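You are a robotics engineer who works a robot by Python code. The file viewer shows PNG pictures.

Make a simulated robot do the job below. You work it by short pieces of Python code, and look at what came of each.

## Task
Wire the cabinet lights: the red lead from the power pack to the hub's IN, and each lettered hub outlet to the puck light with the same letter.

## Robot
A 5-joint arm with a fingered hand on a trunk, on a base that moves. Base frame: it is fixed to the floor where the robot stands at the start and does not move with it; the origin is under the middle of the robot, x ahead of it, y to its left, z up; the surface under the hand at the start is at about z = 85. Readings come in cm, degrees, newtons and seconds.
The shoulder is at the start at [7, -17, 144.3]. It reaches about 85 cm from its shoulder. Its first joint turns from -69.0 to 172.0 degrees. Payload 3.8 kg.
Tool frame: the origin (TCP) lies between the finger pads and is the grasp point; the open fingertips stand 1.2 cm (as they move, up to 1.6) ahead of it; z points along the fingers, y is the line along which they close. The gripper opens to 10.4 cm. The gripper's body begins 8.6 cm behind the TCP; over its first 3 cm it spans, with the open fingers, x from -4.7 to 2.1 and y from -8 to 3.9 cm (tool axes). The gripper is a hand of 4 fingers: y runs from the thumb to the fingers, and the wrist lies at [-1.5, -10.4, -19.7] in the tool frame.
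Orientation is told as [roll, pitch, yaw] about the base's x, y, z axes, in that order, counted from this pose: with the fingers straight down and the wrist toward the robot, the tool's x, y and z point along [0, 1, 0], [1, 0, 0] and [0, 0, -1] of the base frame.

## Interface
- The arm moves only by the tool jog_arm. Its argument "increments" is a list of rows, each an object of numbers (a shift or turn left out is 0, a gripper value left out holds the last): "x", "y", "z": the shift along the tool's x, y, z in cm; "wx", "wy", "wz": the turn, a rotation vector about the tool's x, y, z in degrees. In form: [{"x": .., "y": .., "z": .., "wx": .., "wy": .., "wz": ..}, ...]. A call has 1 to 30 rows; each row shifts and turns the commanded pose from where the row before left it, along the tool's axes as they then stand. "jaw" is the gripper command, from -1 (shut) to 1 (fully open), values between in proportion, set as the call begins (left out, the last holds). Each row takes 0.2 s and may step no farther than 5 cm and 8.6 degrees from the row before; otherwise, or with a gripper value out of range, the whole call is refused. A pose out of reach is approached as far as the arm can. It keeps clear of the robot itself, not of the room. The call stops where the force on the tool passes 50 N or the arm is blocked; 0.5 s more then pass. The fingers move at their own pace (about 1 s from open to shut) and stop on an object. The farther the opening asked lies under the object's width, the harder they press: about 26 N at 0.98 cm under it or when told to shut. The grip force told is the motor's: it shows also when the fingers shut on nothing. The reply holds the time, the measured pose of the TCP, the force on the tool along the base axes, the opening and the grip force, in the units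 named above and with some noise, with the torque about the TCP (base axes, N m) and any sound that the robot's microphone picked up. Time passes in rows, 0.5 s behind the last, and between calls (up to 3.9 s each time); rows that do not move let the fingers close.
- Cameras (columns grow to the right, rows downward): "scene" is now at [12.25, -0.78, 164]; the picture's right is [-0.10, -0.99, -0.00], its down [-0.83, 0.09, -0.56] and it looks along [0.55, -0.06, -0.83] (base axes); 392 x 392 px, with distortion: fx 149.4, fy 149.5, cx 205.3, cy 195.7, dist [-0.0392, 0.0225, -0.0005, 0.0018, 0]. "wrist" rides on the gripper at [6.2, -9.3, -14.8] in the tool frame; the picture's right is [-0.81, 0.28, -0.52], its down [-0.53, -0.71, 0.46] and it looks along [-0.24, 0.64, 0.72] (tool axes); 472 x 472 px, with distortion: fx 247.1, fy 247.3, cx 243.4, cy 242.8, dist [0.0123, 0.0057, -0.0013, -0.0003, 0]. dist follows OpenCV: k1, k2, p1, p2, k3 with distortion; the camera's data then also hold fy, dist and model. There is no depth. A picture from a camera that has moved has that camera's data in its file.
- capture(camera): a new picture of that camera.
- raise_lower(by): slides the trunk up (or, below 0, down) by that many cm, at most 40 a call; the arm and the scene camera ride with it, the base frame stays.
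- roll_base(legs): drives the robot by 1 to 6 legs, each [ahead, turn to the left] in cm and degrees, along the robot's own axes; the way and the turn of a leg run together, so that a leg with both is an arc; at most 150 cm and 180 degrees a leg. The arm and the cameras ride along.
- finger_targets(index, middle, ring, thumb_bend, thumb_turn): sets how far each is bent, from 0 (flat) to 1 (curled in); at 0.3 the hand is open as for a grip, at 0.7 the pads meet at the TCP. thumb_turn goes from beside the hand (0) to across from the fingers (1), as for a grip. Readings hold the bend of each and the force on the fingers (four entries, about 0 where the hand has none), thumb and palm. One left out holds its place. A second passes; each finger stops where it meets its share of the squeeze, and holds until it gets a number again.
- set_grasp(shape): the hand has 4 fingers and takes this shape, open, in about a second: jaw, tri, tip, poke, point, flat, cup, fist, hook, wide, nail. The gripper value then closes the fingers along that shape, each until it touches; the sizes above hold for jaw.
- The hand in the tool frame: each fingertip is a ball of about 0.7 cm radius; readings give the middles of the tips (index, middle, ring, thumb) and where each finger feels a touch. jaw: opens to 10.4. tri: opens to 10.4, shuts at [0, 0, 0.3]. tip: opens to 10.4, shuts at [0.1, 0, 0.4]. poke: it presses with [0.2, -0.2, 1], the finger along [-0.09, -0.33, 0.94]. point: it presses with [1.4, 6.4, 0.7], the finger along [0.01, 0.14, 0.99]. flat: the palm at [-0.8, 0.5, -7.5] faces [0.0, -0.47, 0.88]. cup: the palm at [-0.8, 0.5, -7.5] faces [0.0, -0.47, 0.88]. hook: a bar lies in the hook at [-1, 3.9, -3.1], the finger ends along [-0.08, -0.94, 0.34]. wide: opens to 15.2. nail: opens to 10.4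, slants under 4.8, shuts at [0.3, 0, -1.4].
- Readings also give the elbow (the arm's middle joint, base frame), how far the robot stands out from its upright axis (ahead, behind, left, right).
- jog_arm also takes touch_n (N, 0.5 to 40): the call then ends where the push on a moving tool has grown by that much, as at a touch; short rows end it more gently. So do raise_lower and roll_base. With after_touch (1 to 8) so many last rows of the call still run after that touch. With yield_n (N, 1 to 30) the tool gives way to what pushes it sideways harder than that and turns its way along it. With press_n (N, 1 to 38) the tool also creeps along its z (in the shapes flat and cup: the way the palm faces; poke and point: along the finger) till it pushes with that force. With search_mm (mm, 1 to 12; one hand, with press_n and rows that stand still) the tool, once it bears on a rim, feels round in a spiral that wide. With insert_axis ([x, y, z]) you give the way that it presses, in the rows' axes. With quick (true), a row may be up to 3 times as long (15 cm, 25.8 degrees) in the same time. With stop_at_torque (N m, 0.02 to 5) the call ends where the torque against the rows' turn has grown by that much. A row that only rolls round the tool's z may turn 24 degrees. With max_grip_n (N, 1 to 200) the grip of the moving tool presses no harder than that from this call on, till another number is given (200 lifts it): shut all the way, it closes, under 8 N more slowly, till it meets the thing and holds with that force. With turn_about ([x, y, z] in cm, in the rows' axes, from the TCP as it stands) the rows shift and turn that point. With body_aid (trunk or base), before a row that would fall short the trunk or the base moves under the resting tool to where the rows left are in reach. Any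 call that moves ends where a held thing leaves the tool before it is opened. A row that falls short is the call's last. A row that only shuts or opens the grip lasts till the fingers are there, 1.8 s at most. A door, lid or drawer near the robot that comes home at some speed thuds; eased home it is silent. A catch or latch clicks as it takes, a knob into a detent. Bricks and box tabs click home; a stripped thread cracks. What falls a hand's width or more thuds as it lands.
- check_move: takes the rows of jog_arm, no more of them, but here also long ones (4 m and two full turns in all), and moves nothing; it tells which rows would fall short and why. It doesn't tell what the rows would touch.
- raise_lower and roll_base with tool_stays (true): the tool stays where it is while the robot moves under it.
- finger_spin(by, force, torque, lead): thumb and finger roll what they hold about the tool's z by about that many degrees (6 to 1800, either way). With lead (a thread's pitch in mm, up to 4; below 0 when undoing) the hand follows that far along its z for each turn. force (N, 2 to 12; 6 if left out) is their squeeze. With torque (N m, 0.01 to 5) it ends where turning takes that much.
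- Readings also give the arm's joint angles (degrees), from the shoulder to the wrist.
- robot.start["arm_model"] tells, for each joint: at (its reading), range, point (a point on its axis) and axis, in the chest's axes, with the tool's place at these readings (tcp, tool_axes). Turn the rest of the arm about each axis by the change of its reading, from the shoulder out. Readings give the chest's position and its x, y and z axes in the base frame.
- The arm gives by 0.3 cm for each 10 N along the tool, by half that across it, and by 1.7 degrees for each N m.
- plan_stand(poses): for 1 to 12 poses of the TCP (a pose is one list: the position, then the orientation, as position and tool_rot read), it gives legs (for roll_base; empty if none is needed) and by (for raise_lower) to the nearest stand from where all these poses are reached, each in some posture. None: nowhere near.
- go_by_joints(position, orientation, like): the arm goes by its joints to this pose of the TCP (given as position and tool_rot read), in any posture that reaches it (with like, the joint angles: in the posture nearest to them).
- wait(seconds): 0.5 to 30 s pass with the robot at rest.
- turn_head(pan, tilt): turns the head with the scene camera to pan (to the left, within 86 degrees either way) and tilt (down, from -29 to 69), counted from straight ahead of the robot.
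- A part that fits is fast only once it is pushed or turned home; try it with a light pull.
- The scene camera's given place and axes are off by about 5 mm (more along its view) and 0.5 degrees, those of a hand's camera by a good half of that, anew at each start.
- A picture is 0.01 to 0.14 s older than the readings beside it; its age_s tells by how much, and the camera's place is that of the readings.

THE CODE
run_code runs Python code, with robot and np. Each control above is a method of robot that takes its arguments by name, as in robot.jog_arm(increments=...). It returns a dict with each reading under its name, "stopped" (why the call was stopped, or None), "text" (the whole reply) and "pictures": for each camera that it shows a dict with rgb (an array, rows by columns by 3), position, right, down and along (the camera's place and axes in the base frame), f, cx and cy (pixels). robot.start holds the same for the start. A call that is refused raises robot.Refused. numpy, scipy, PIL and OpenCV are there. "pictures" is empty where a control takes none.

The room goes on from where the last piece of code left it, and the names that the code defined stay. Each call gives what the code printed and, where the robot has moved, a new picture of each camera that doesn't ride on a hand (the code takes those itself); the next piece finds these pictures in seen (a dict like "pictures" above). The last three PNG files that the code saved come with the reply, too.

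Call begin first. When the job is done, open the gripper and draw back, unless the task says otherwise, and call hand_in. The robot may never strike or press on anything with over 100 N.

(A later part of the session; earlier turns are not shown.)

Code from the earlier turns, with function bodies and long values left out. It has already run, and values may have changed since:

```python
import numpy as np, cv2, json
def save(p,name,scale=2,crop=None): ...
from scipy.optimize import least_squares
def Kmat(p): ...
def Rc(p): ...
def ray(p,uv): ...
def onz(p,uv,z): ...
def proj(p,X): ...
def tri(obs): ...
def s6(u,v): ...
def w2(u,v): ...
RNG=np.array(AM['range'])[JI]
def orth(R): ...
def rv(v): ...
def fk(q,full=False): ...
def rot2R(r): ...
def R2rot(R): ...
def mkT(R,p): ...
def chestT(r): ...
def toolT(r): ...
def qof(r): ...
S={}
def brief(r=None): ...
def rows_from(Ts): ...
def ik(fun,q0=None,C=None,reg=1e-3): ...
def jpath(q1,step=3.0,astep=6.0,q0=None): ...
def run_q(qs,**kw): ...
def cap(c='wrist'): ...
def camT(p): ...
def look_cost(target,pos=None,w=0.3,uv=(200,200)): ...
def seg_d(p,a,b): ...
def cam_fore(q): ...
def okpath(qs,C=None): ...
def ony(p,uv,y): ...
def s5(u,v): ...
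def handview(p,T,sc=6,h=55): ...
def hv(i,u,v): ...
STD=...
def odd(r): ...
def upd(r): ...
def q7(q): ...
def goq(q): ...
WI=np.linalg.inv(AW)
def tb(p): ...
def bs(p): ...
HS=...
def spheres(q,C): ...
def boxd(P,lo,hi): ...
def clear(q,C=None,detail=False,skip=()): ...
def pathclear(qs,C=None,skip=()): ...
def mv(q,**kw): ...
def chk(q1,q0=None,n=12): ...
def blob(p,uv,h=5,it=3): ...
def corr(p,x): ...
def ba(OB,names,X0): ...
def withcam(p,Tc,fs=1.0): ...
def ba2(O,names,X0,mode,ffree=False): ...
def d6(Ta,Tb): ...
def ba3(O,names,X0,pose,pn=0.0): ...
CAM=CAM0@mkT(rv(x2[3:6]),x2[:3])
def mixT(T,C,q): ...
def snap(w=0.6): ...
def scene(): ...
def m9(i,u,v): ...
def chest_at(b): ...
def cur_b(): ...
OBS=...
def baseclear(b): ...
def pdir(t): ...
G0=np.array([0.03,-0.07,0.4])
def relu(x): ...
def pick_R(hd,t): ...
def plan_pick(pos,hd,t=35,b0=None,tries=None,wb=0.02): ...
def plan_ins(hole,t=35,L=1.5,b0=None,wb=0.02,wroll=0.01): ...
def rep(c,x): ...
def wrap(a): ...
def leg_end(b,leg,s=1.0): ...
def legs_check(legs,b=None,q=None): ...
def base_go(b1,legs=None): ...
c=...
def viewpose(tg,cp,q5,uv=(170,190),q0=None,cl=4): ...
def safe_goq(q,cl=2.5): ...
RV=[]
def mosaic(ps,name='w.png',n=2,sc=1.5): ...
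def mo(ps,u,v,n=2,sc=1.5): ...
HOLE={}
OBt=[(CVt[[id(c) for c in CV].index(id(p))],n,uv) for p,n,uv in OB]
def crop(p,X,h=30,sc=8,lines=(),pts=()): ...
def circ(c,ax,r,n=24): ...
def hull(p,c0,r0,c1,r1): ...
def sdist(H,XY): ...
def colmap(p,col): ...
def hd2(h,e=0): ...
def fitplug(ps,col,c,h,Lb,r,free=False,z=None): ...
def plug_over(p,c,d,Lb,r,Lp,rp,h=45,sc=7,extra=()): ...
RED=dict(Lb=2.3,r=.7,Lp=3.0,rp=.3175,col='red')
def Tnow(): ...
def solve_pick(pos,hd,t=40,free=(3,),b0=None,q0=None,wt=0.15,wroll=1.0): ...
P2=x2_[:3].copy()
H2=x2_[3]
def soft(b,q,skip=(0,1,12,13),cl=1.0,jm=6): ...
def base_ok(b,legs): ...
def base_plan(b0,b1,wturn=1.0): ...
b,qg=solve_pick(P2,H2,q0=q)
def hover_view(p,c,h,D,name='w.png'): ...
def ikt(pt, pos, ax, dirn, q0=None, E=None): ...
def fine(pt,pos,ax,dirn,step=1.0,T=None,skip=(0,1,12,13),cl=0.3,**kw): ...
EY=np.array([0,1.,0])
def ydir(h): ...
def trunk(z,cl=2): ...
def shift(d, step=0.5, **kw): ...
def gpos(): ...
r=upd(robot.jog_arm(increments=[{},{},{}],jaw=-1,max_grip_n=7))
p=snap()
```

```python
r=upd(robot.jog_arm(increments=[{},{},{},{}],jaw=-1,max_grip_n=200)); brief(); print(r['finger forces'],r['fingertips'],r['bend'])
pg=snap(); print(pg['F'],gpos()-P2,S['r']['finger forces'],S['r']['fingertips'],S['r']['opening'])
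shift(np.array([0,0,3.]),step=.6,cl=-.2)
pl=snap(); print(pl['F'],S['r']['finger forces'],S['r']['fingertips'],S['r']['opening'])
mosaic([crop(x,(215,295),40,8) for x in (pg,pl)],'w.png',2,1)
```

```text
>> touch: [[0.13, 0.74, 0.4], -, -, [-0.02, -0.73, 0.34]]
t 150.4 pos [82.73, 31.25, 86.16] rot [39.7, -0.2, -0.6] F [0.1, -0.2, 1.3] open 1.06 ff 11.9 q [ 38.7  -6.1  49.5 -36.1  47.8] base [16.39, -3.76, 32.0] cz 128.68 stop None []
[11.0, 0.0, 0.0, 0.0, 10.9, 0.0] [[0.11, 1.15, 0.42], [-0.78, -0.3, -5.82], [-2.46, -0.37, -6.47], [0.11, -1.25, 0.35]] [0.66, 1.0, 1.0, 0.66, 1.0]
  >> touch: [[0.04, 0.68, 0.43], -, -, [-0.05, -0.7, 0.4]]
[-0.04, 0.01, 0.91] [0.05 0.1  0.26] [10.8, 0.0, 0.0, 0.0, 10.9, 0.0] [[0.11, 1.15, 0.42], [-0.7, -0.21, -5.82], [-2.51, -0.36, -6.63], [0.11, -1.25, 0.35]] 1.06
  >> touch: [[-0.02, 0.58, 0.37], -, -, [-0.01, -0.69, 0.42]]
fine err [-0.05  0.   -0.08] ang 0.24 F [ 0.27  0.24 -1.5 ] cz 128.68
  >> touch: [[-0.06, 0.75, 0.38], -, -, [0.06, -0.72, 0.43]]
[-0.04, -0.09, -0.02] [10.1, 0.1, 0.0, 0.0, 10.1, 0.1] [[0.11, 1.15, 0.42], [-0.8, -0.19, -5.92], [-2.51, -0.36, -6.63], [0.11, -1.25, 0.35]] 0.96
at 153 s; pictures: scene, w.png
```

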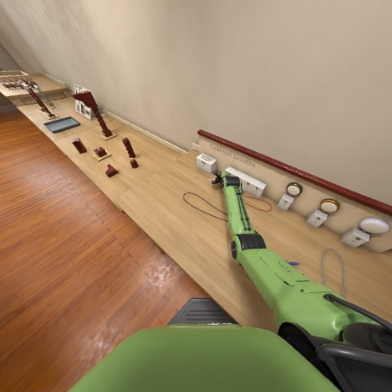

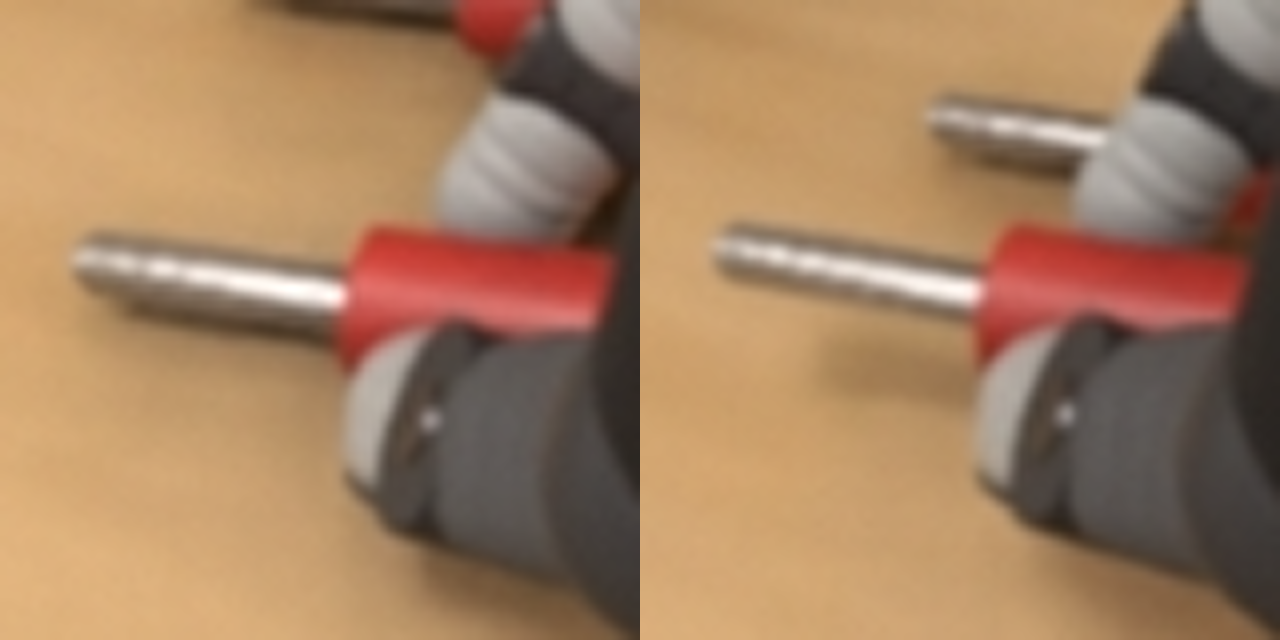

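```python
def toolcam(p): return withcam(p,CAM)
def cuv(u,v,c=(215,295),h=40,sc=8): return np.array([c[0]-h+(u%(2*h*sc)+.5)/sc-.5,c[1]-h+(v%(2*h*sc)+.5)/sc-.5])
def tool_of(p,X): return (np.linalg.inv(p['T'])@np.r_[X,1])[:3]
ta=tool_of(pg,onz(pg,cuv(74,257),85.68)); fa=tool_of(pg,onz(pg,cuv(365,302),85.68)); print('table',ta,fa,np.linalg.norm(ta-fa),(ta-fa)/np.linalg.norm(ta-fa))
print('pinch',ony(toolcam(pg),cuv(74,257),-.05),ony(toolcam(pg),cuv(365,302),-.05))
print('pinch lifted',ony(toolcam(pl),cuv(714,247),-.05),ony(toolcam(pl),cuv(1005,299),-.05))
print('before',tool_of(pg,P2),tool_of(pg,P2+4.15*hd2(H2)))
def inhand_over(p,c,d,D,h=40,sc=8): return plug_over(toolcam(p),c,d,D['Lb'],D['r'],D['Lp'],D['rp'],h,sc)
d=(ta-fa)/np.linalg.norm(ta-fa)
mosaic([inhand_over(x,ta-4.15*d,d,RED) for x in (pg,pl)],'w.png',2,1)
```

```text
table [ 2.98 -0.13  3.2 ] [ 0.64 -0.03  1.25] 3.0426650008192855 [ 0.77 -0.04  0.64]
pinch [ 2.95 -0.05  3.37] [ 0.66 -0.05  1.21]
pinch lifted [ 3.03 -0.05  3.18] [ 0.68 -0.05  1.16]
before [-0.21 -0.13  0.55] [ 2.98 -0.13  3.2 ]
at 153 s; pictures: w.png
```

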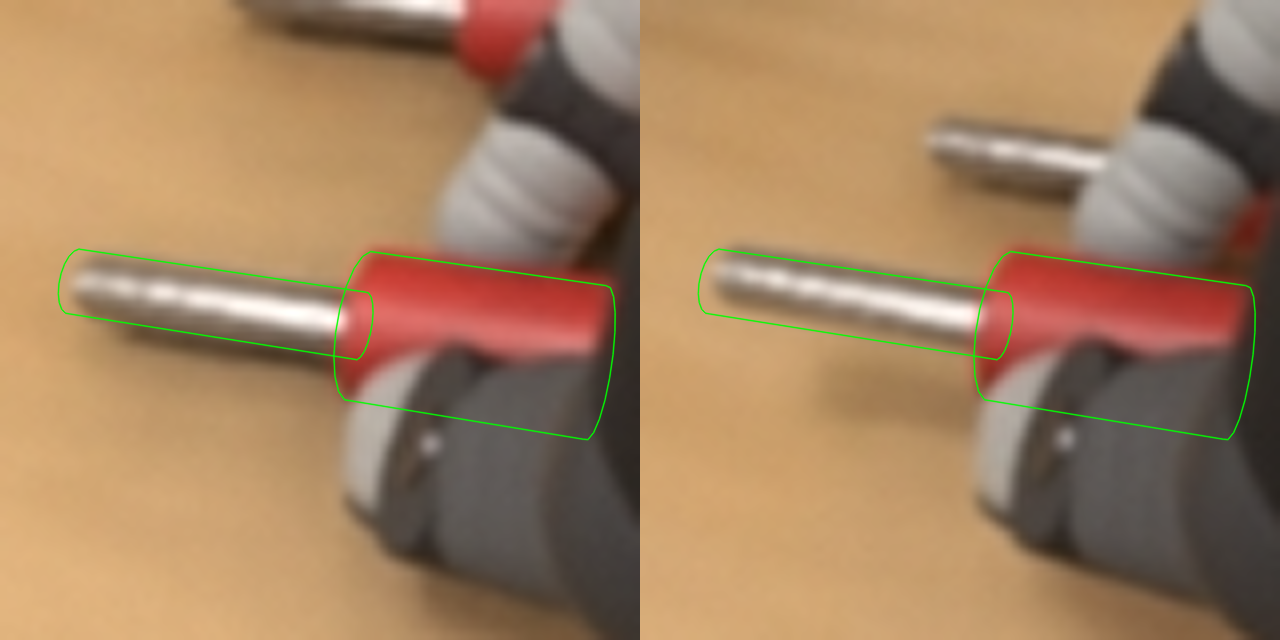

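```python
def gof(b,q): return (WI@chest_at(b)@fk(q)@np.r_[G0,1])[:3]
def carry_plan(b1,H0,H1,anchor,rad,qend=None,legs=None,ph0=None,ph1=0,zc=None,wq=0.03):
    b=cur_b(); 
    if zc: b[3]=zc
    legs=legs or base_plan(b,b1); steps=[]
    for L,a in legs:
        n=int(np.ceil(max(abs(L)/18,abs(a)/24)))
        if abs(L)>0.2 or abs(a)>0.2: steps+=[[L/n,a/n]]*n
    q=S['q'].copy(); plan=[]; anchor=np.array(anchor,float); pd=pdir(40)
    if ph0 is None: d=Tnow()[:3,:3]@pd; ph0=np.degrees(np.arctan2(d[1],d[0]))
    for i,st in enumerate(steps):
        s=(i+.5)/len(steps); H=np.array(H0)*(1-s)+np.array(H1)*s; be=leg_end(b,st); qp=q.copy(); want=hd2(ph0*(1-s)+ph1*s,-10)
        def res(x):
            out=[wq*(x-qp)]
            for bb in (b,be):
                T=WI@chest_at(bb)@fk(x); g=T[:3,3]
                out+=[(g-H)*[.15,.15,1],[3*relu(np.linalg.norm(g-anchor)-rad),3*relu(5-clear(x,chest_at(bb)))],1.2*(T[:3,:3]@pd-want)]
            out.append([2*relu(7.8-cam_fore(x))]); return np.concatenate(out)
        lo=RNG[:,0]+[4,2,18,4,4]; hi=RNG[:,1]-4
        q=least_squares(res,np.clip(qp,lo+.1,hi-.1),bounds=(lo,hi)).x
        pc=pathclear(jpath(q,q0=qp),chest_at(b)); m,_=legs_check([st],b,q); d=(WI@chest_at(be)@fk(q))[:3,:3]@pd
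        print(np.round(st,0),'q',np.round(q),'g',np.round(gof(b,q)),np.round(gof(be,q)),'dir %.0f %.0f'%(np.degrees(np.arctan2(d[1],d[0])),np.degrees(np.arcsin(d[2]))),'r %.0f'%max(np.linalg.norm(gof(x,q)-anchor) for x in (b,be)),pc,np.round(m,1))
        plan.append((q.copy(),st,be)); b=be
    return plan
def carry_run(plan):
    for q,st,be in plan:
        if np.abs(q-S['q']).max()>1.5:
            qs=jpath(q,step=3,astep=6); pc=pathclear(qs); assert pc[0]>2.5 and pc[1]>6.5,pc
            goq(q)
        m,_=legs_check([st]); assert m[0]>1 and m[1]>5.5 and m[2]>2.5,m
        r=upd(robot.roll_base(legs=[[float(st[0]),float(st[1])]]))
        print('b',np.round(cur_b(),1),'g',np.round(gpos(),1),'F',r['ft_force'],'fing',r['finger forces'][0],r['opening'],r['stopped'])
        assert not r['stopped']
STD|={'touch'}
shift(np.array([-3,0,3.]),step=1.5); shift(np.array([-6,0,3.]),step=1.5); trunk(131)
c,xi=plan_ins(HOLE['OUT'],t=38,L=1.2,b0=[2,64,5,124]); rep(c,xi)
plan=carry_plan(xi[:3],[66,42,98],[68,57,98],[81,42,85],40)
```

```text
fine err [-0.08 -0.08  0.16] ang 0.10 F [ 0.01  0.71 -1.2 ] cz 128.68
Traceback (most recent call last):
  File "code45", line 36, in <module>
    shift(np.array([-3,0,3.]),step=1.5); shift(np.array([-6,0,3.]),step=1.5); trunk(131)
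                                         ~~~~~^^^^^^^^^^^^^^^^^^^^^^^^^^^^^^
  File "code41", line 4, in shift
    T=Tnow(); return fine(G0,(T@np.r_[G0,1])[:3]+d,EY,T[:3,1],step=step,T=T,**kw)
                     ~~~~^^^^^^^^^^^^^^^^^^^^^^^^^^^^^^^^^^^^^^^^^^^^^^^^^^^^^^^^
  File "code39", line 13, in fine
    d=d0+(dirn-d0)*s; q,e=ikt(pt,p0+(pos-p0)*s,ax,d/np.linalg.norm(d),qs[-1],E); assert e<0.03,('ik',e,q)
                                                                                        ^^^^^^
AssertionError: ('ik', np.float64(0.3758538687439232), array([ 30.83,  -9.2 ,  73.91, -50.36,  48.96]))
at 154 s; pictures: scene
```

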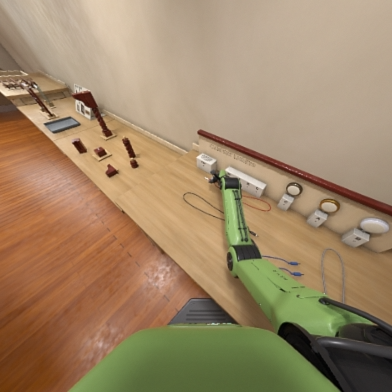

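```python
shift(np.array([-5,-5,3.]),step=1.5); trunk(131)
c,xi=plan_ins(HOLE['OUT'],t=38,L=1.2,b0=[2,64,5,124]); rep(c,xi)
plan=carry_plan(xi[:3],[66,38,98],[68,57,98],[81,42,85],40)
```

```text
Traceback (most recent call last):
  File "code46", line 2, in <module>
    shift(np.array([-5,-5,3.]),step=1.5); trunk(131)
    ~~~~~^^^^^^^^^^^^^^^^^^^^^^^^^^^^^^^
  File "code41", line 4, in shift
    T=Tnow(); return fine(G0,(T@np.r_[G0,1])[:3]+d,EY,T[:3,1],step=step,T=T,**kw)
                     ~~~~^^^^^^^^^^^^^^^^^^^^^^^^^^^^^^^^^^^^^^^^^^^^^^^^^^^^^^^^
  File "code39", line 13, in fine
    d=d0+(dirn-d0)*s; q,e=ikt(pt,p0+(pos-p0)*s,ax,d/np.linalg.norm(d),qs[-1],E); assert e<0.03,('ik',e,q)
                                                                                        ^^^^^^
AssertionError: ('ik', np.float64(0.11251992034530285), array([ 26.35,  -9.2 ,  83.54, -55.69,  48.05]))
at 154 s; pictures: none, as the robot has not moved
```

```python
def near_q(pos,q0=None,C=None,cl=3,wq=0.02,want=None):
    q0=S['q'].copy() if q0 is None else np.array(q0,float); C=S['C'] if C is None else C
    def res(x):
        T=WI@C@fk(x); o=[(T@np.r_[G0,1])[:3]-pos,wq*(x-q0),[3*relu(cl-clear(x,C)),2*relu(7.8-cam_fore(x))]]
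        if want is not None: o.append(3*(T[:3,:3]@pdir(40)-want))
        return np.concatenate(o)
    lo=RNG[:,0]+[4,2,12,3,4]; hi=RNG[:,1]-3
    return least_squares(res,np.clip(q0,lo+.1,hi-.1),bounds=(lo,hi)).x
def mvs(q,cl=1.5,**kw):
    qs=jpath(np.array(q,float),step=2,astep=5); pc=pathclear(qs); assert pc[0]>cl and pc[1]>6.5,pc
    return run_q(qs,**kw)
print(gpos()); q=near_q([70,36,95]); print(q); mvs(q); trunk(131); print(gpos(),S['r']['finger forces'])
c,xi=plan_ins(HOLE['OUT'],t=38,L=1.2,b0=[2,64,5,124]); rep(c,xi)
plan=carry_plan(xi[:3],[66,38,98],[68,57,98],[81,42,85],40)
```

```text
[74.6  42.13 92.04]
[ 34.57  -7.5   84.59 -87.16  52.29]
[70.24 36.19 97.23] [9.4, 0.0, 0.0, 0.0, 10.0, 0.0]
cost 0.10 b [  1.47  66.24   5.61 123.  ] q [ 62.51   2.78  27.   -60.11 118.8 ] roll -44 base [ 3.  31.3] {'table': (2.11, 8), 'pack': (1.12, 1)}
[-12.   0.] q [ 41.  -7.  73. -81.  56.] g [73. 39. 98.] [64. 32. 98.] dir 95 -7 r 24 (5.41, 8.9) [10.6  7.1  5.4]
[ 0. 18.] q [ 44.  -1.  65. -72.  62.] g [72. 29. 98.] [56. 47. 98.] dir 104 -5 r 28 (7.86, 8.9) [10.7 12.7  7.9]
[ 0. 18.] q [ 42.  18.  69. -80.  71.] g [73. 32. 98.] [57. 51. 98.] dir 101 -14 r 28 (6.71, 8.9) [10.7 10.5  6.7]
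[ 0. 18.] q [ 35.  37.  71. -91.  82.] g [74. 34. 98.] [57. 52. 98.] dir 92 -26 r 29 (7.0, 8.9) [10.7  8.2  7. ]
[15.  0.] q [  24.   50.   73. -104.   93.] g [68. 39. 98.] [67. 54. 98.] dir 63 -35 r 22 (11.12, 8.9) [10.7  8.2 11.8]
[15.  0.] q [  -2.   60.   88. -111.  102.] g [70. 42. 98.] [69. 57. 98.] dir 48 -37 r 23 (11.04, 8.9) [23.4  9.4 11.4]
[15.  0.] q [ -39.   73.   98. -111.  112.] g [73. 44. 98.] [71. 59. 98.] dir 35 -42 r 23 (10.71, 8.9) [15.3 10.6 11. ]
[15.  0.] q [ -62.   72.   91. -111.  121.] g [75. 44. 98.] [74. 59. 98.] dir 15 -40 r 22 (5.79, 8.9) [ 6.9 11.9  5.8]
[15.  0.] q [ -62.   69.   88. -111.  120.] g [75. 55. 97.] [73. 70. 97.] dir 9 -39 r 32 (4.86, 8.9) [ 3.  13.1  4.9]
[  0. -22.] q [ -62.   65.   82. -111.  131.] g [74. 65. 98.] [69. 38. 98.] dir -12 -30 r 27 (4.86, 8.9) [ 3.  14.3  5.2]
[  0. -22.] q [ -49.   78.  110. -111.  142.] g [70. 66. 98.] [65. 40. 98.] dir 9 -25 r 30 (5.19, 8.9) [ 3.  16.9 10.8]
[  0. -22.] q [-21.  62. 122. -88. 145.] g [67. 66. 98.] [62. 41. 98.] dir 17 -0 r 31 (8.64, 8.9) [ 3.  20.2 12. ]
[  0. -22.] q [  9.  18. 113. -81. 138.] g [66. 68. 98.] [62. 43. 98.] dir -12 14 r 32 (8.39, 8.9) [ 3.  25.2  9.6]
at 157 s; pictures: scene
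```

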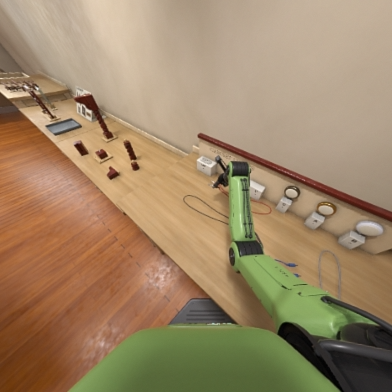

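```python
def carry_plan(b1,H0,H1,anchor,rad,legs=None,ph0=None,ph1=0,zc=None,wq=0.04,wh=0.1,q1min=-22,q2max=58,wd=1.2):
    b=cur_b()
    if zc: b[3]=zc
    legs=legs or base_plan(b,b1); steps=[]
    for L,a in legs:
        n=int(np.ceil(max(abs(L)/18,abs(a)/20)))
        if abs(L)>0.2 or abs(a)>0.2: steps+=[[L/n,a/n]]*n
    q=S['q'].copy(); plan=[]; anchor=np.array(anchor,float); pd=pdir(40)
    if ph0 is None: d=Tnow()[:3,:3]@pd; ph0=np.degrees(np.arctan2(d[1],d[0]))
    for i,st in enumerate(steps):
        s=(i+.5)/len(steps); H=np.array(H0)*(1-s)+np.array(H1)*s; be=leg_end(b,st); qp=q.copy(); want=hd2(ph0*(1-s)+ph1*s,-10)
        def res(x):
            out=[wq*(x-qp)]
            for bb in (b,be):
                T=WI@chest_at(bb)@fk(x); g=T[:3,3]
                out+=[(g-H)*[wh,wh,.6],[3*relu(np.linalg.norm(g-anchor)-rad),3*relu(6-clear(x,chest_at(bb)))],wd*(T[:3,:3]@pd-want)]
            out.append([2*relu(7.8-cam_fore(x))]); return np.concatenate(out)
        lo=RNG[:,0]+[4,2,18,6,4]; hi=RNG[:,1]-4; lo[0]=q1min; hi[1]=q2max
        q=least_squares(res,np.clip(qp,lo+.1,hi-.1),bounds=(lo,hi)).x
        pc=pathclear(jpath(q,q0=qp),chest_at(b)); m,_=legs_check([st],b,q); d=(WI@chest_at(be)@fk(q))[:3,:3]@pd
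        print(np.round(st,0),'q',np.round(q),'g',np.round(gof(b,q)),np.round(gof(be,q)),'dir %.0f %.0f'%(np.degrees(np.arctan2(d[1],d[0])),np.degrees(np.arcsin(d[2]))),'r %.0f'%max(np.linalg.norm(gof(x,q)-anchor) for x in (b,be)),pc,np.round(m,1))
        plan.append((q.copy(),st,be)); b=be
    return plan
b0=cur_b()
# back off, turn, drive, then finish with an arc to the right
def legs_arc(b0,b1,a,R,ang):
    def mk(x): return [[a,0],[0,x[0]],[x[1],0],[R*np.radians(abs(ang)),ang],[0,x[2]]]
    def res(x):
        b=b0
        for l in mk(x): b=leg_end(b,l)
        return b[:3]-b1[:3]
    return mk(least_squares(res,[55,50,0]).x)
legs=legs_arc(b0,xi,-20,16,-80); print(np.round(legs,1),legs_check(legs)[0])
plan=carry_plan(xi[:3],[64,38,98],[66,60,98],[81,42,85],44,legs=legs)
```

```text
[[-20.    0. ]
 [  0.   59.7]
 [ 63.8   0. ]
 [ 22.3 -80. ]
 [  0.  -13.8]] [  3.     7.09 -11.18]
[-10.   0.] q [ 37.  -7.  81. -85.  54.] g [71. 37. 98.] [63. 31. 98.] dir 96 -8 r 24 (6.91, 8.9) [10.6  7.1  6.9]
[-10.   0.] q [ 43.  -7.  67. -72.  58.] g [67. 35. 98.] [60. 29. 98.] dir 93 -3 r 28 (11.39, 8.9) [10.6 14.8 11.4]
[ 0. 20.] q [ 47.  -1.  58. -62.  63.] g [68. 26. 98.] [50. 46. 98.] dir 104 -1 r 34 (11.65, 8.9) [11.7 18.6 11.8]
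[ 0. 20.] q [ 47.  19.  54. -62.  70.] g [71. 31. 98.] [52. 52. 98.] dir 103 -8 r 34 (9.15, 8.9) [11.7 16.4  9.2]
[ 0. 20.] q [ 44.  39.  49. -69.  78.] g [73. 34. 98.] [53. 56. 98.] dir 97 -18 r 34 (7.89, 8.9) [11.7 12.9  7.9]
[16.  0.] q [ 39.  52.  43. -78.  86.] g [68. 42. 98.] [65. 57. 98.] dir 72 -28 r 25 (11.19, 8.9) [11.7 12.9 11.9]
[16.  0.] q [ 35.  58.  39. -92.  92.] g [69. 45. 98.] [66. 61. 98.] dir 49 -39 r 27 (11.44, 8.9) [24.4 15.5 11.7]
[16.  0.] q [  32.   58.   39. -109.  102.] g [63. 55. 97.] [61. 70. 97.] dir 25 -44 r 37 (11.16, 8.9) [25.  18.1  6.1]
[16.  0.] q [  23.   58.   36. -109.  128.] g [63. 64. 95.] [61. 80. 95.] dir 4 -26 r 44 (6.12, 8.9) [18.5 20.7 -6.1]
[  6. -20.] q [  23.   58.   36. -109.  132.] g [61. 80. 95.] [68. 60. 95.] dir -17 -22 r 44 (-6.1, 8.9) [16.2 23.3 -6.1]
[  6. -20.] q [  25.   58.   47. -109.  126.] g [69. 66. 98.] [70. 44. 98.] dir -23 -23 r 30 (7.39, 8.9) [12.8 26.7  7. ]
[  6. -20.] q [  31.   45.   67. -109.  120.] g [70. 67. 98.] [71. 44. 98.] dir -11 -23 r 30 (6.95, 8.9) [ 8.2 27.   9.1]
[  6. -20.] q [  33.   27.   84. -109.  117.] g [68. 68. 98.] [70. 46. 98.] dir -3 -18 r 31 (9.11, 8.9) [ 3.  27.3 11.5]
[  0. -14.] q [  34.    8.   91. -109.  117.] g [68. 66. 98.] [66. 50. 98.] dir -0 -15 r 30 (10.59, 8.9) [ 3.  27.5 11.2]
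at 157 s; pictures: none, as the robot has not moved
```

```python
c,xi=plan_ins(HOLE['OUT'],t=38,L=1.2,b0=[4,54,12,123],wb=0.15); rep(c,xi)
legs=legs_arc(b0,xi,-20,14,-60); print(np.round(legs,1),legs_check(legs)[0])
plan=carry_plan(xi[:3],[64,38,98],[66,58,98],[81,42,85],42,legs=legs,wq=0.015,wh=0.15)
```

```text
cost 0.13 b [  3.96  54.19  12.12 123.  ] q [ 51.23   0.02  49.35 -70.39 129.12] roll -51 base [ 4.3 27. ] {'table': (1.8, 8), 'pack': (1.12, 1)}
[[-20.    0. ]
 [  0.   54. ]
 [ 56.1   0. ]
 [ 14.7 -60. ]
 [  0.  -21.6]] [ 4.34  7.09 -8.18]
[-10.   0.] q [ 45.  -7.  69. -91.  61.] g [71. 38. 98.] [64. 32. 98.] dir 94 -13 r 24 (6.15, 8.9) [10.6  7.1  6.2]
[-10.   0.] q [ 56.  -7.  41. -61.  65.] g [70. 39. 98.] [63. 33. 98.] dir 89 -2 r 24 (8.35, 8.9) [10.6 14.8  8.4]
[ 0. 18.] q [ 61.  -2.  28. -48.  74.] g [71. 30. 98.] [53. 49. 98.] dir 95 2 r 31 (9.45, 8.9) [11.7 18.9  9.4]
[ 0. 18.] q [ 65.  16.  25. -62.  86.] g [72. 32. 98.] [54. 52. 98.] dir 87 -9 r 31 (8.09, 8.9) [11.7 16.7  8.1]
[ 0. 18.] q [ 64.  34.  23. -72.  96.] g [73. 34. 98.] [54. 53. 98.] dir 77 -18 r 32 (8.0, 8.9) [11.7 14.7  8. ]
[14.  0.] q [ 62.  46.  20. -83. 101.] g [66. 40. 98.] [65. 54. 98.] dir 57 -28 r 24 (11.14, 8.9) [11.7 14.7 11.5]
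[14.  0.] q [  58.   53.   20. -100.  101.] g [67. 42. 98.] [66. 56. 98.] dir 41 -44 r 24 (11.2, 8.9) [22.  15.6 11.7]
[14.  0.] q [  49.   58.   20. -109.  101.] g [67. 45. 97.] [66. 59. 97.] dir 19 -52 r 26 (9.93, 8.9) [25.  16.5  9.9]
[14.  0.] q [  29.   58.   29. -109.  168.] g [72. 51. 96.] [71. 65. 96.] dir -25 0 r 27 (9.42, 8.9) [16.2 17.4  7.2]
[  5. -20.] q [  41.   58.   20. -109.  168.] g [70. 67. 97.] [74. 45. 97.] dir -51 -7 r 30 (6.13, 8.9) [13.1 18.3  4.1]
[  5. -20.] q [  55.   54.   22. -109.  153.] g [75. 58. 99.] [77. 35. 99.] dir -54 -23 r 22 (4.05, 8.9) [ 9.  19.9  4.7]
[  5. -20.] q [  55.   54.   22. -109.  153.] g [77. 35. 99.] [70. 13. 99.] dir -74 -23 r 34 (4.83, 8.9) [ 4.3 20.6  4.8]
[  0. -11.] q [  59.   52.   21. -109.  138.] g [72. 18. 99.] [64.  6. 99.] dir -69 -34 r 42 (5.24, 8.9) [ 4.3 21.3  5.2]
[  0. -11.] q [  65.   42.   24. -109.  114.] g [ 72.  19. 100.] [ 64.   7. 100.] dir -40 -44 r 42 (5.6, 8.9) [ 4.3 24.   5.6]
at 157 s; pictures: none, as the robot has not moved
```

```python
def carry_plan(b1,H0,H1,anchor,rad,q5end,legs=None,zc=None,wh=0.12,q1min=-25,q2max=60,da=20,dl=18):
    b=cur_b()
    if zc: b[3]=zc
    legs=legs or base_plan(b,b1); steps=[]
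    for L,a in legs:
        n=int(np.ceil(max(abs(L)/dl,abs(a)/da)))
        if abs(L)>0.2 or abs(a)>0.2: steps+=[[L/n,a/n]]*n
    q=S['q'].copy(); q50=q[4]; plan=[]; anchor=np.array(anchor,float); pd=pdir(40)
    for i,st in enumerate(steps):
        s=(i+.5)/len(steps); H=np.array(H0)*(1-s)+np.array(H1)*s; be=leg_end(b,st); qp=q.copy(); nom=np.array([20,15,85,-80,q50+(q5end-q50)*s])
        def res(x):
            out=[0.02*(x-qp),(x-nom)*[.01,.02,.03,.03,.15]]
            for bb in (b,be):
                g=gof(bb,x); out+=[(g-H)*[wh,wh,.6],[3*relu(np.linalg.norm(g-anchor)-rad),3*relu(6-clear(x,chest_at(bb)))]]
            out.append([2*relu(7.8-cam_fore(x))]); return np.concatenate(out)
        lo=RNG[:,0]+[4,2,18,6,4]; hi=RNG[:,1]-4; lo[0]=q1min; hi[1]=q2max
        q=min((least_squares(res,np.clip(x0,lo+.1,hi-.1),bounds=(lo,hi)) for x0 in (qp,nom)),key=lambda s:s.cost).x
        pc=pathclear(jpath(q,q0=qp),chest_at(b)); m,_=legs_check([st],b,q); d=(WI@chest_at(be)@fk(q))[:3,:3]@pd
        print(np.round(st,0),'q',np.round(q),'g',np.round(gof(b,q)),np.round(gof(be,q)),'dir %.0f %.0f'%(np.degrees(np.arctan2(d[1],d[0])),np.degrees(np.arcsin(d[2]))),'r %.0f'%max(np.linalg.norm(gof(x,q)-anchor) for x in (b,be)),pc,np.round(m,1))
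        plan.append((q.copy(),st,be)); b=be
    return plan
plan=carry_plan(xi[:3],[64,38,98],[66,58,98],[81,42,85],42,125,legs=legs)
```

```text
[-10.   0.] q [ 37.  -7.  81. -83.  55.] g [72. 38. 98.] [64. 32. 98.] dir 95 -6 r 24 (6.57, 8.9) [10.6  7.1  6.6]
[-10.   0.] q [ 43.  -7.  65. -65.  60.] g [68. 37. 98.] [61. 30. 98.] dir 91 1 r 27 (10.54, 8.9) [10.6 14.8 10.5]
[ 0. 18.] q [ 45.  -2.  60. -58.  65.] g [68. 27. 98.] [52. 45. 98.] dir 101 3 r 32 (12.0, 8.9) [11.7 18.9 12.1]
[ 0. 18.] q [ 42.  17.  65. -64.  71.] g [69. 30. 98.] [52. 49. 98.] dir 102 -5 r 32 (11.09, 8.9) [11.7 16.7 11.1]
[ 0. 18.] q [ 34.  37.  68. -70.  76.] g [71. 32. 98.] [53. 52. 98.] dir 102 -17 r 33 (10.87, 8.9) [11.7 14.7 10.9]
[14.  0.] q [ 22.  50.  72. -79.  81.] g [65. 39. 98.] [64. 53. 98.] dir 85 -29 r 24 (11.43, 8.9) [11.7 14.7 12.1]
[14.  0.] q [  8.  58.  81. -95.  86.] g [66. 42. 98.] [66. 56. 98.] dir 67 -40 r 25 (11.55, 8.9) [22.  15.6 11.9]
[14.  0.] q [   6.   60.   74. -109.   91.] g [68. 46. 98.] [67. 60. 98.] dir 40 -46 r 26 (11.44, 8.9) [25.  16.5 11.6]
[14.  0.] q [  18.   60.   49. -109.   96.] g [71. 55. 97.] [70. 69. 97.] dir 20 -46 r 31 (10.86, 8.9) [16.2 17.4  5.5]
[  5. -20.] q [  15.   60.   54. -109.  101.] g [70. 70. 97.] [76. 48. 97.] dir 2 -40 r 33 (4.97, 8.9) [13.1 18.3  5. ]
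[  5. -20.] q [  -2.   57.  100. -109.  106.] g [67. 64. 98.] [71. 44. 98.] dir 22 -30 r 29 (5.6, 8.9) [ 9.  19.9 11.8]
[  5. -20.] q [  4.  40. 116. -98. 112.] g [65. 64. 98.] [69. 45. 98.] dir 29 -8 r 31 (10.5, 8.9) [ 4.3 20.6 12.2]
[  0. -11.] q [ 10.  19. 115. -88. 117.] g [67. 62. 98.] [67. 50. 98.] dir 22 7 r 28 (8.88, 8.9) [ 4.3 21.3  8.9]
[  0. -11.] q [ 16.   2. 109. -84. 122.] g [67. 63. 98.] [67. 51. 98.] dir 7 10 r 29 (8.63, 8.9) [ 4.3 24.   8.8]
at 157 s; pictures: none, as the robot has not moved
```

```python
carry_run(plan[:7]); upd(robot.turn_head(pan=-65,tilt=50))
p=snap(); mosaic([cv2.resize(p['rgb'],(640,640)),crop(p,(215,295),40,8)],'w.png',2,1)
```

```text
b [  9.   -8.1  39.7 130.8] g [63.8 31.6 97.9] F [0.5, 0.1, -0.5] fing 10.1 0.96 None
b [  1.5 -14.5  39.7 130.8] g [60.8 30.3 97.9] F [1.3, 0.1, -0.6] fing 9.6 0.89 None
b [  1.4 -14.6  57.7 130.8] g [52. 45. 98.] F [-0.4, 0.1, -0.2] fing 10.0 0.95 None
b [  1.4 -14.7  76.1 130.9] g [52.1 48.9 97.9] F [0.0, -0.3, -1.4] fing 9.5 0.78 None
b [  1.4 -14.5  94.2 130.8] g [52.1 51.8 98. ] F [-0.2, 0.1, -0.4] fing 10.0 0.93 None
b [  0.4  -0.4  94.2 130.8] g [63.  53.7 97.8] F [-1.2, -0.2, -0.8] fing 9.1 0.99 None
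  >> stopped: the held thing left the tool; the commanded pose is now the measured one
b [ -0.6  13.7  94.5 130.8] g [64.6 57.1 97.7] F [-0.9, -0.8, -0.7] fing 0.1 0.0 None
at 181 s; pictures: scene, w.png
```

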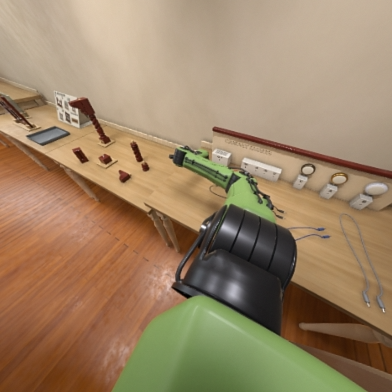

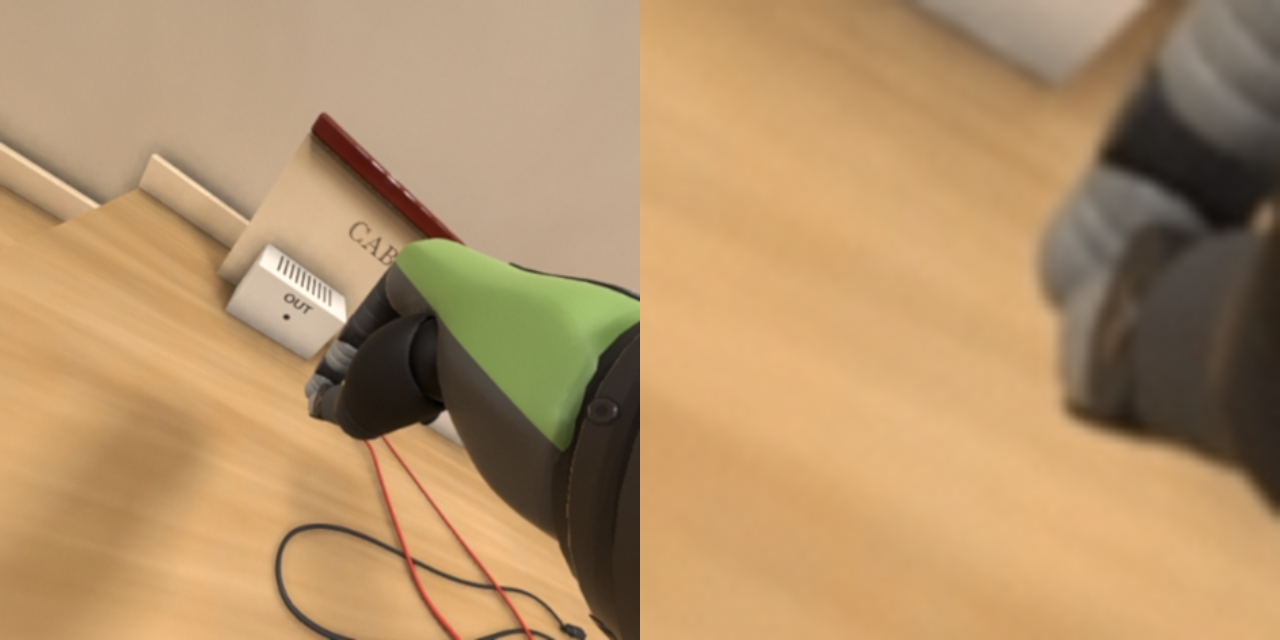

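```python
upd(robot.jog_arm(increments=[{}],jaw=-0.5))
LV=[]
for tg,cp,q5 in [([72,48,85],[50,50,112],60),([68,40,85],[52,45,112],100)]:
    q=viewpose(tg,cp,q5,uv=(150,200),cl=6); print(q,(WI@S['C']@fk(q)@CAM)[:3,3],pathclear(jpath(q))); safe_goq(q); LV.append(snap())
mosaic(LV)
```

```text
[ -11.07   64.5    96.81 -113.     60.  ] [ 46.85  55.11 102.74] (11.7, 8.9)
[ -15.82   58.34   93.97 -112.97  100.  ] [48.81 54.16 99.27] (5.88, 8.9)
at 187 s; pictures: scene, w.png
```

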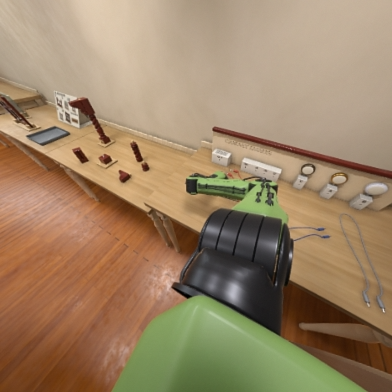

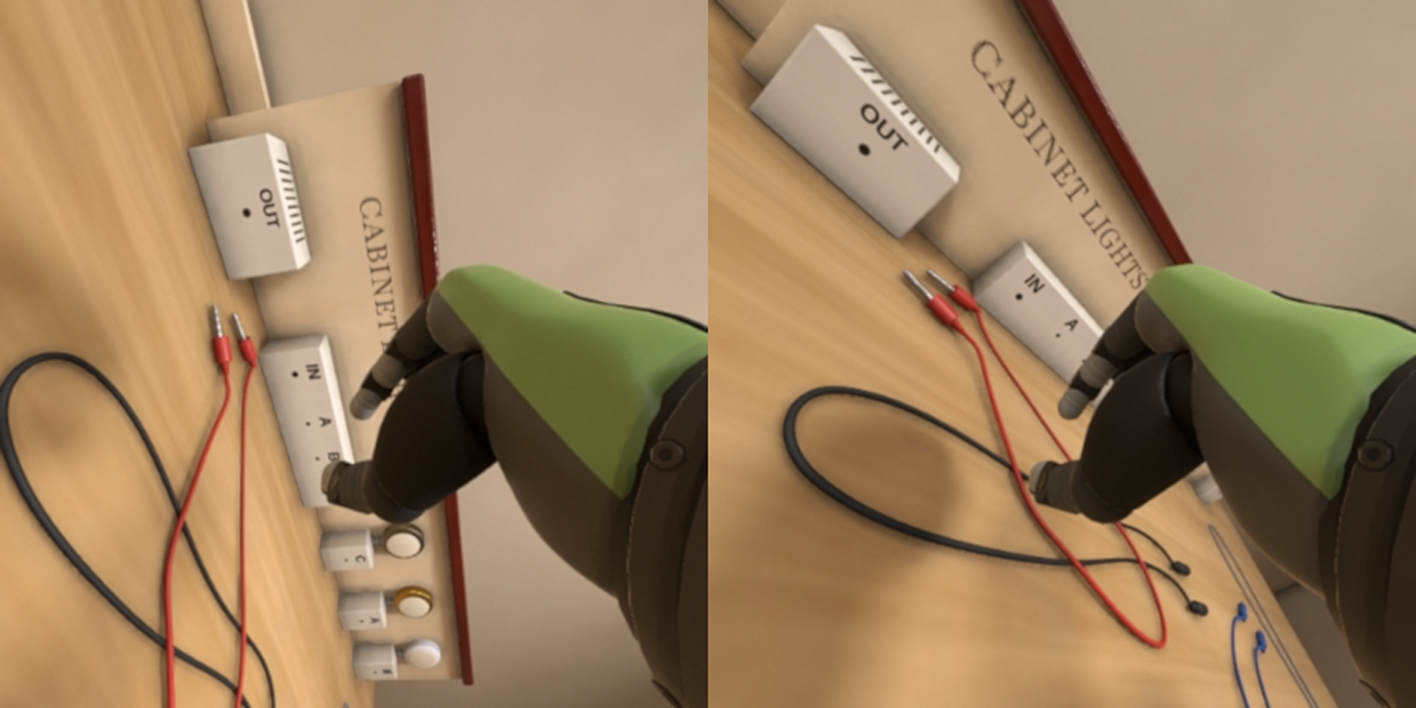

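```python
def rough(obs_tip,obs_back,z):
    a=np.mean([onz(*o,z) for o in obs_tip],axis=0); c=np.mean([onz(*o,z) for o in obs_back],axis=0); d=a-c
    return c,np.degrees(np.arctan2(d[1],d[0]))
for tips,cs in [([(215,305),(906,271)],[(222,349),(942,309)]),([(236,314),(928,270)],[(247,349),(963,297)])]:
    c,h=rough([mo(LV,*a) for a in tips],[mo(LV,*a) for a in cs],85.7); print(c,h,tri([mo(LV,*a) for a in cs])[0],fitplug(LV,'red',c,h,2.3,.7))
print('rail',tri([mo(LV,404,78),mo(RV,1168,871)]),tri([mo(LV,422,75),mo(RV,1186,865)]))
print([onz(*mo(LV,*a),85.2) for a in [(1160,646),(1020,480),(1080,565),(1140,560)]])
```

```text
[78.   44.89 85.7 ] 70.66216672647361 [77.54 45.03 85.93] [77.88 44.86 85.7  70.98  2.3   0.7 ]
[83.09 42.82 85.7 ] 94.82777915959144 [80.97 43.53 86.61] [82.86 42.78 85.7  95.79  2.3   0.7 ]
rail (array([ 89.94,  64.81, 105.4 ]), [array([ 0.4, -0.2]), array([-0.4,  0.3])]) (array([ 90.27,  64.81, 107.09]), [array([ 0.4, -0.1]), array([-0.3,  0.2])])
[array([56.6 , 21.06, 85.2 ]), array([65.07, 36.21, 85.2 ]), array([60.48, 30.42, 85.2 ]), array([63.57, 19.33, 85.2 ])]
at 187 s; pictures: none, as the robot has not moved
```

```python
OBS['rail']=([88,-37,104.5],[97,66,108.5]); OBS['board']=([89,-36,85],[97,65,106])
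P2=np.array([77.88,44.86,85.7]); H2=71.
for t in (25,35,40):
    for c,x in plan_pick(P2,H2,t=t,b0=[6,52,12,124],tries=[(12,-50,45)]): rep(c,x)
for t in (22,25,30): rep(*plan_ins(HOLE['OUT'],t=t,L=1.2,b0=[6,52,12,123],wb=0.1))
q1=np.array([5,50,110,-95,50.]); print(pathclear(jpath(q1)))
safe_goq(q1); trunk(140); safe_goq(np.array([12,5,120,-90,20.]))
```

```text
cost 0.01 b [  7.08  45.99   9.44 123.53] q [ 33.21  -0.59  76.02 -65.6   37.06] roll 0 base [ 6.2 24.6] {'table': (1.46, 1)}
cost 0.04 b [  8.77  38.51  10.19 124.13] q [ 28.81  -6.5   77.79 -57.85  41.79] roll 0 base [10.1 22.7] {'table': (1.34, 1)}
cost 0.08 b [  9.23  33.8   14.03 124.83] q [ 26.51  -6.5   77.74 -52.35  46.99] roll 0 base [13.4 21.2] {'table': (0.97, 8)}
cost 0.50 b [  5.9   52.32  12.27 123.03] q [ 61.23  -0.98  34.33 -77.57 117.45] roll -44 base [ 3.5 25. ] {'table': (2.49, 1), 'rail': (2.29, 20), 'pack': (0.71, 1)}
cost 0.32 b [  5.89  52.36  12.3  123.03] q [ 57.67  -1.01  40.8  -78.07 119.68] roll -45 base [ 3.5 25. ] {'table': (2.41, 1), 'pack': (0.79, 1)}
cost 0.15 b [  5.88  52.43  12.34 123.04] q [ 52.97  -1.1   48.64 -77.24 123.61] roll -48 base [ 3.5 25. ] {'table': (2.24, 1), 'pack': (0.92, 1)}
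(5.91, 8.9)
at 192 s; pictures: scene
```

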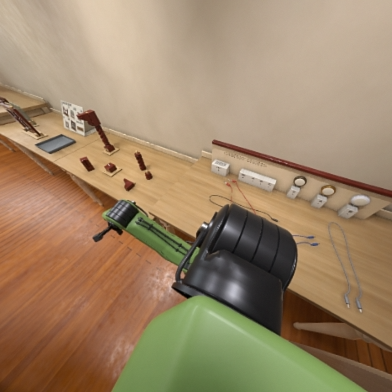

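```python
def res_pick(b,q,pos,hd,t,g=None,wt=.3):
    T=WI@chest_at(b)@fk(q); pl=T[:3,:3].T@hd2(hd); g=G0 if g is None else g
    return np.r_[10*((T@np.r_[g,1])[:3]-pos),57*pl[1],57*T[2,1],wt*(np.degrees(np.arctan2(pl[2],pl[0]))-t),soft(b,q,cl=.6)]
def res_ins(b,q,hole,t,L,g=None,wroll=.02):
    T=WI@chest_at(b)@fk(q); p=pdir(t); g=G0 if g is None else g
    return np.r_[10*((T@np.r_[g+L*p,1])[:3]-hole),200*(T[:3,:3]@p-[1,0,0]),soft(b,q,skip=(0,1,12),jm=10),0.03*q[1],wroll*np.degrees(np.arcsin(T[2,1]))]
def both(pos,hd,hole,t,b0,L=1.2,qp=(30,0,75,-60,40),qi=(52,0,48,-75,120),g=None):
    def res(x): return np.r_[res_pick(np.r_[x[:3],x[3]],x[5:10],pos,hd,t,g),res_ins(np.r_[x[:3],x[4]],x[10:],hole,t,L,g)]
    s=least_squares(res,np.r_[b0[:3],125,125,qp,qi],max_nfev=80); x=s.x
    T=WI@chest_at(x[:4])@fk(x[5:10]); pl=T[:3,:3].T@hd2(hd); print('t %.1f'%np.degrees(np.arctan2(pl[2],pl[0])))
    rep(s.cost,np.r_[x[:4],x[5:10]]); rep(s.cost,np.r_[x[:3],x[4],x[10:]]); return x
xb=both(P2,H2,HOLE['OUT'],27,[6,48,12])
base_go(xb[:3]); upd(robot.turn_head(pan=-5,tilt=50))
```

```text
t 27.0
cost 0.38 b [ 13.63  43.69  37.2  147.  ] q [  4.8   21.39  61.96 -26.92  71.39] roll 0 base [ 3.  10.8] {'table': (1.44, 1)}
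cost 0.38 b [ 13.63  43.69  37.2  128.82] q [ 29.58  15.22  80.24 -93.67 138.07] roll -37 base [ 3.  10.8] {'table': (2.78, 1), 'pack': (0.83, 1)}
legs [[0.0, -26.5], [29.8, 0.0], [0.0, -30.8], [4.0, 0.0]] clear [3.   8.39 6.52]
b [ 13.31  43.71  37.3  139.94] None
at 200 s; pictures: scene
```

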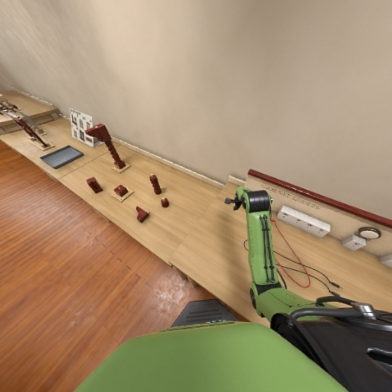

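```python
safe_goq(np.array([10,20,95,-65,60.])); 
LV=[]
for tg,cp,q5 in [([79,47,86],[62,48,106],50),([79,47,86],[64,42,108],95)]:
    q=viewpose(tg,cp,q5,uv=(170,210),cl=5); print(q,(WI@S['C']@fk(q)@CAM)[:3,3],pathclear(jpath(q))); safe_goq(q); LV.append(snap())
x2_=fitplug(LV,'red',P2,H2,2.3,.7); x1_=fitplug(LV,'red',[82.86,42.78,85.7],96,2.3,.7); print(x2_,x1_)
mosaic(LV)
mosaic([plug_over(p,x2_[:3],hd2(x2_[3]),2.3,.7,3.0,.3175) for p in LV],'s.png',2,1)
for p in LV:
    uv=blob(p,proj(p,HOLE['OUT']),6); print(uv-proj(p,HOLE['OUT'])); OBt.append((p,'OUT',uv))
```

```text
[ -6.08  29.15 106.   -74.89  50.  ] [ 62.37  47.45 106.35] (4.81, 8.9)
[ -7.98  28.2  105.58 -74.94  95.  ] [ 65.83  45.92 108.11] (4.77, 8.9)
[77.78 44.83 85.7  71.03  2.3   0.7 ] [82.75 42.79 85.7  95.62  2.3   0.7 ]
[ 1.32 -0.41]
[ 0.19 -0.68]
at 206 s; pictures: scene, w.png, s.png
```

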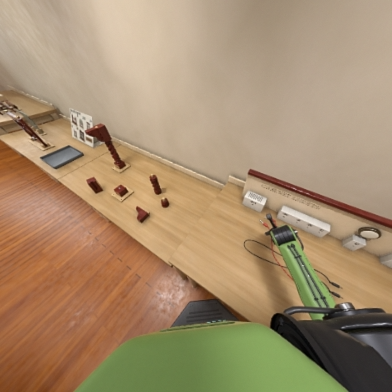

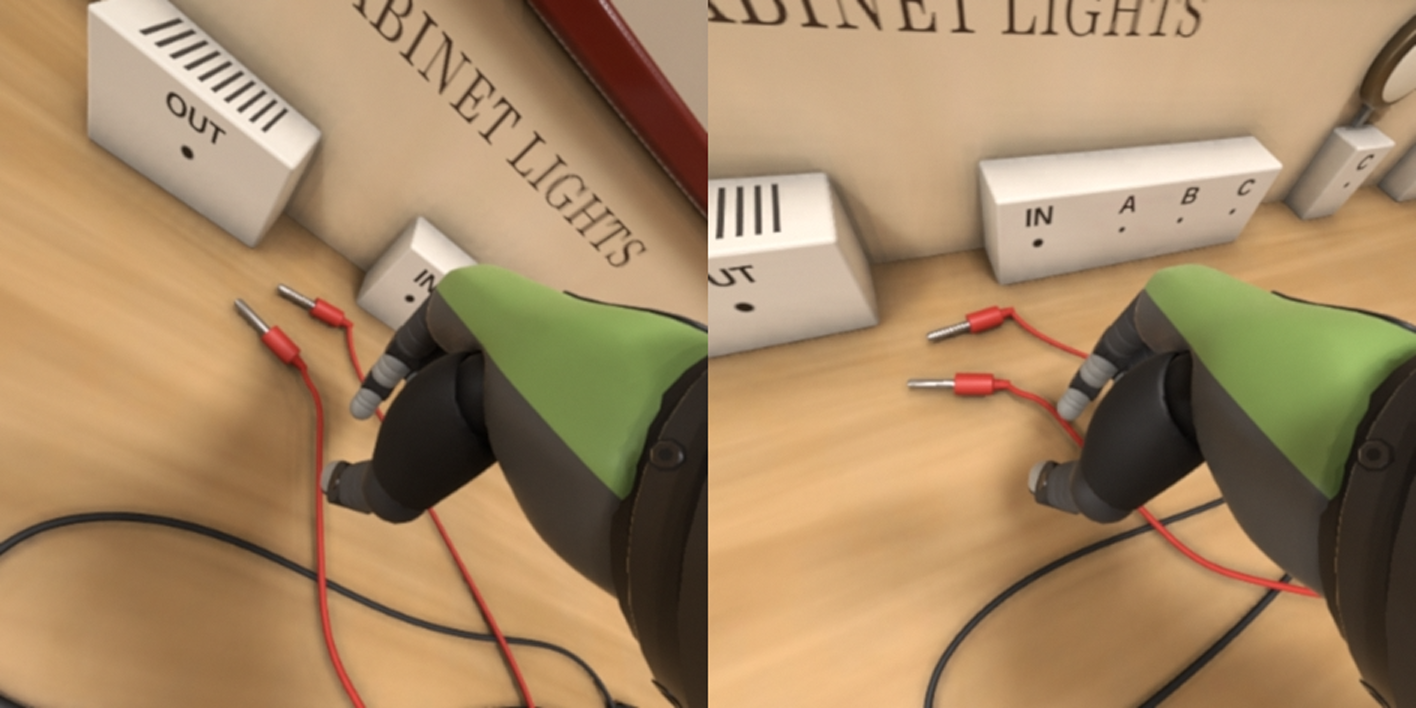

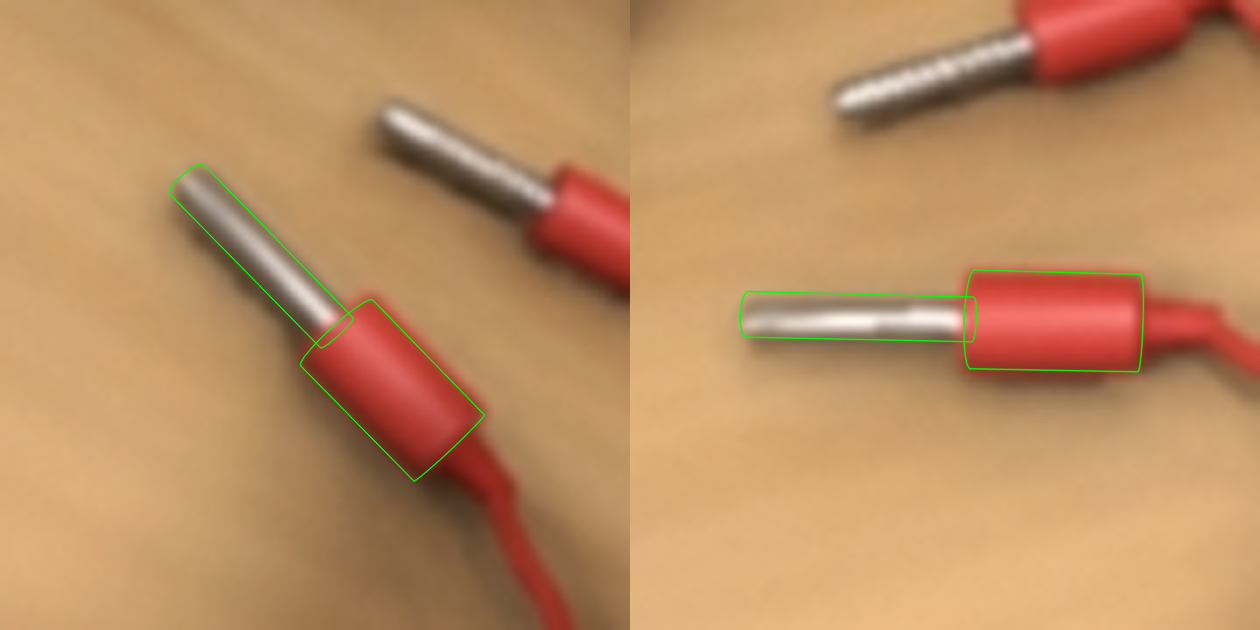

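```python
HS_TIP=HS.copy(); G_TIP=G0.copy()
HS_NAIL=HS.copy(); HS_NAIL[0]=[.3,1.3,-1.45,.72]; HS_NAIL[1]=[.4,3.0,-2.3,.8]; HS_NAIL[12]=[.3,-1.4,-1.5,.72]; HS_NAIL[13]=[.3,-3.4,-2.3,.8]; G_NAIL=np.array([.3,-.05,-1.45])
def shape(n,jaw):
    global HS,G0
    HS,G0=(HS_NAIL,G_NAIL) if n=='nail' else (HS_TIP,G_TIP)
    upd(robot.set_grasp(shape=n)); r=upd(robot.jog_arm(increments=[{}],jaw=jaw,max_grip_n=200)); print(n,r['opening'],r['fingertips'])
shape('nail',-0.52)
P2=x2_[:3].copy(); H2=x2_[3]
b,qg=solve_pick(P2,H2,t=25,q0=xb[5:10],wt=.5)
```

```text
nail 2.38 [[0.26, 1.68, -1.46], [-0.88, -0.37, -4.76], [-2.5, -0.65, -5.73], [0.18, -2.04, -1.61]]
cost 0.10 b [ 13.56  43.82  37.3  142.27] q [  3.31  22.59  71.02 -36.33  71.17] poserr [-0.    0.    0.01] yaw -0.0 roll 0.1 t 24.7 base [ 2.9 10.8] {'table': (0.47, 8)} cam 8.9
at 209 s; pictures: scene
```

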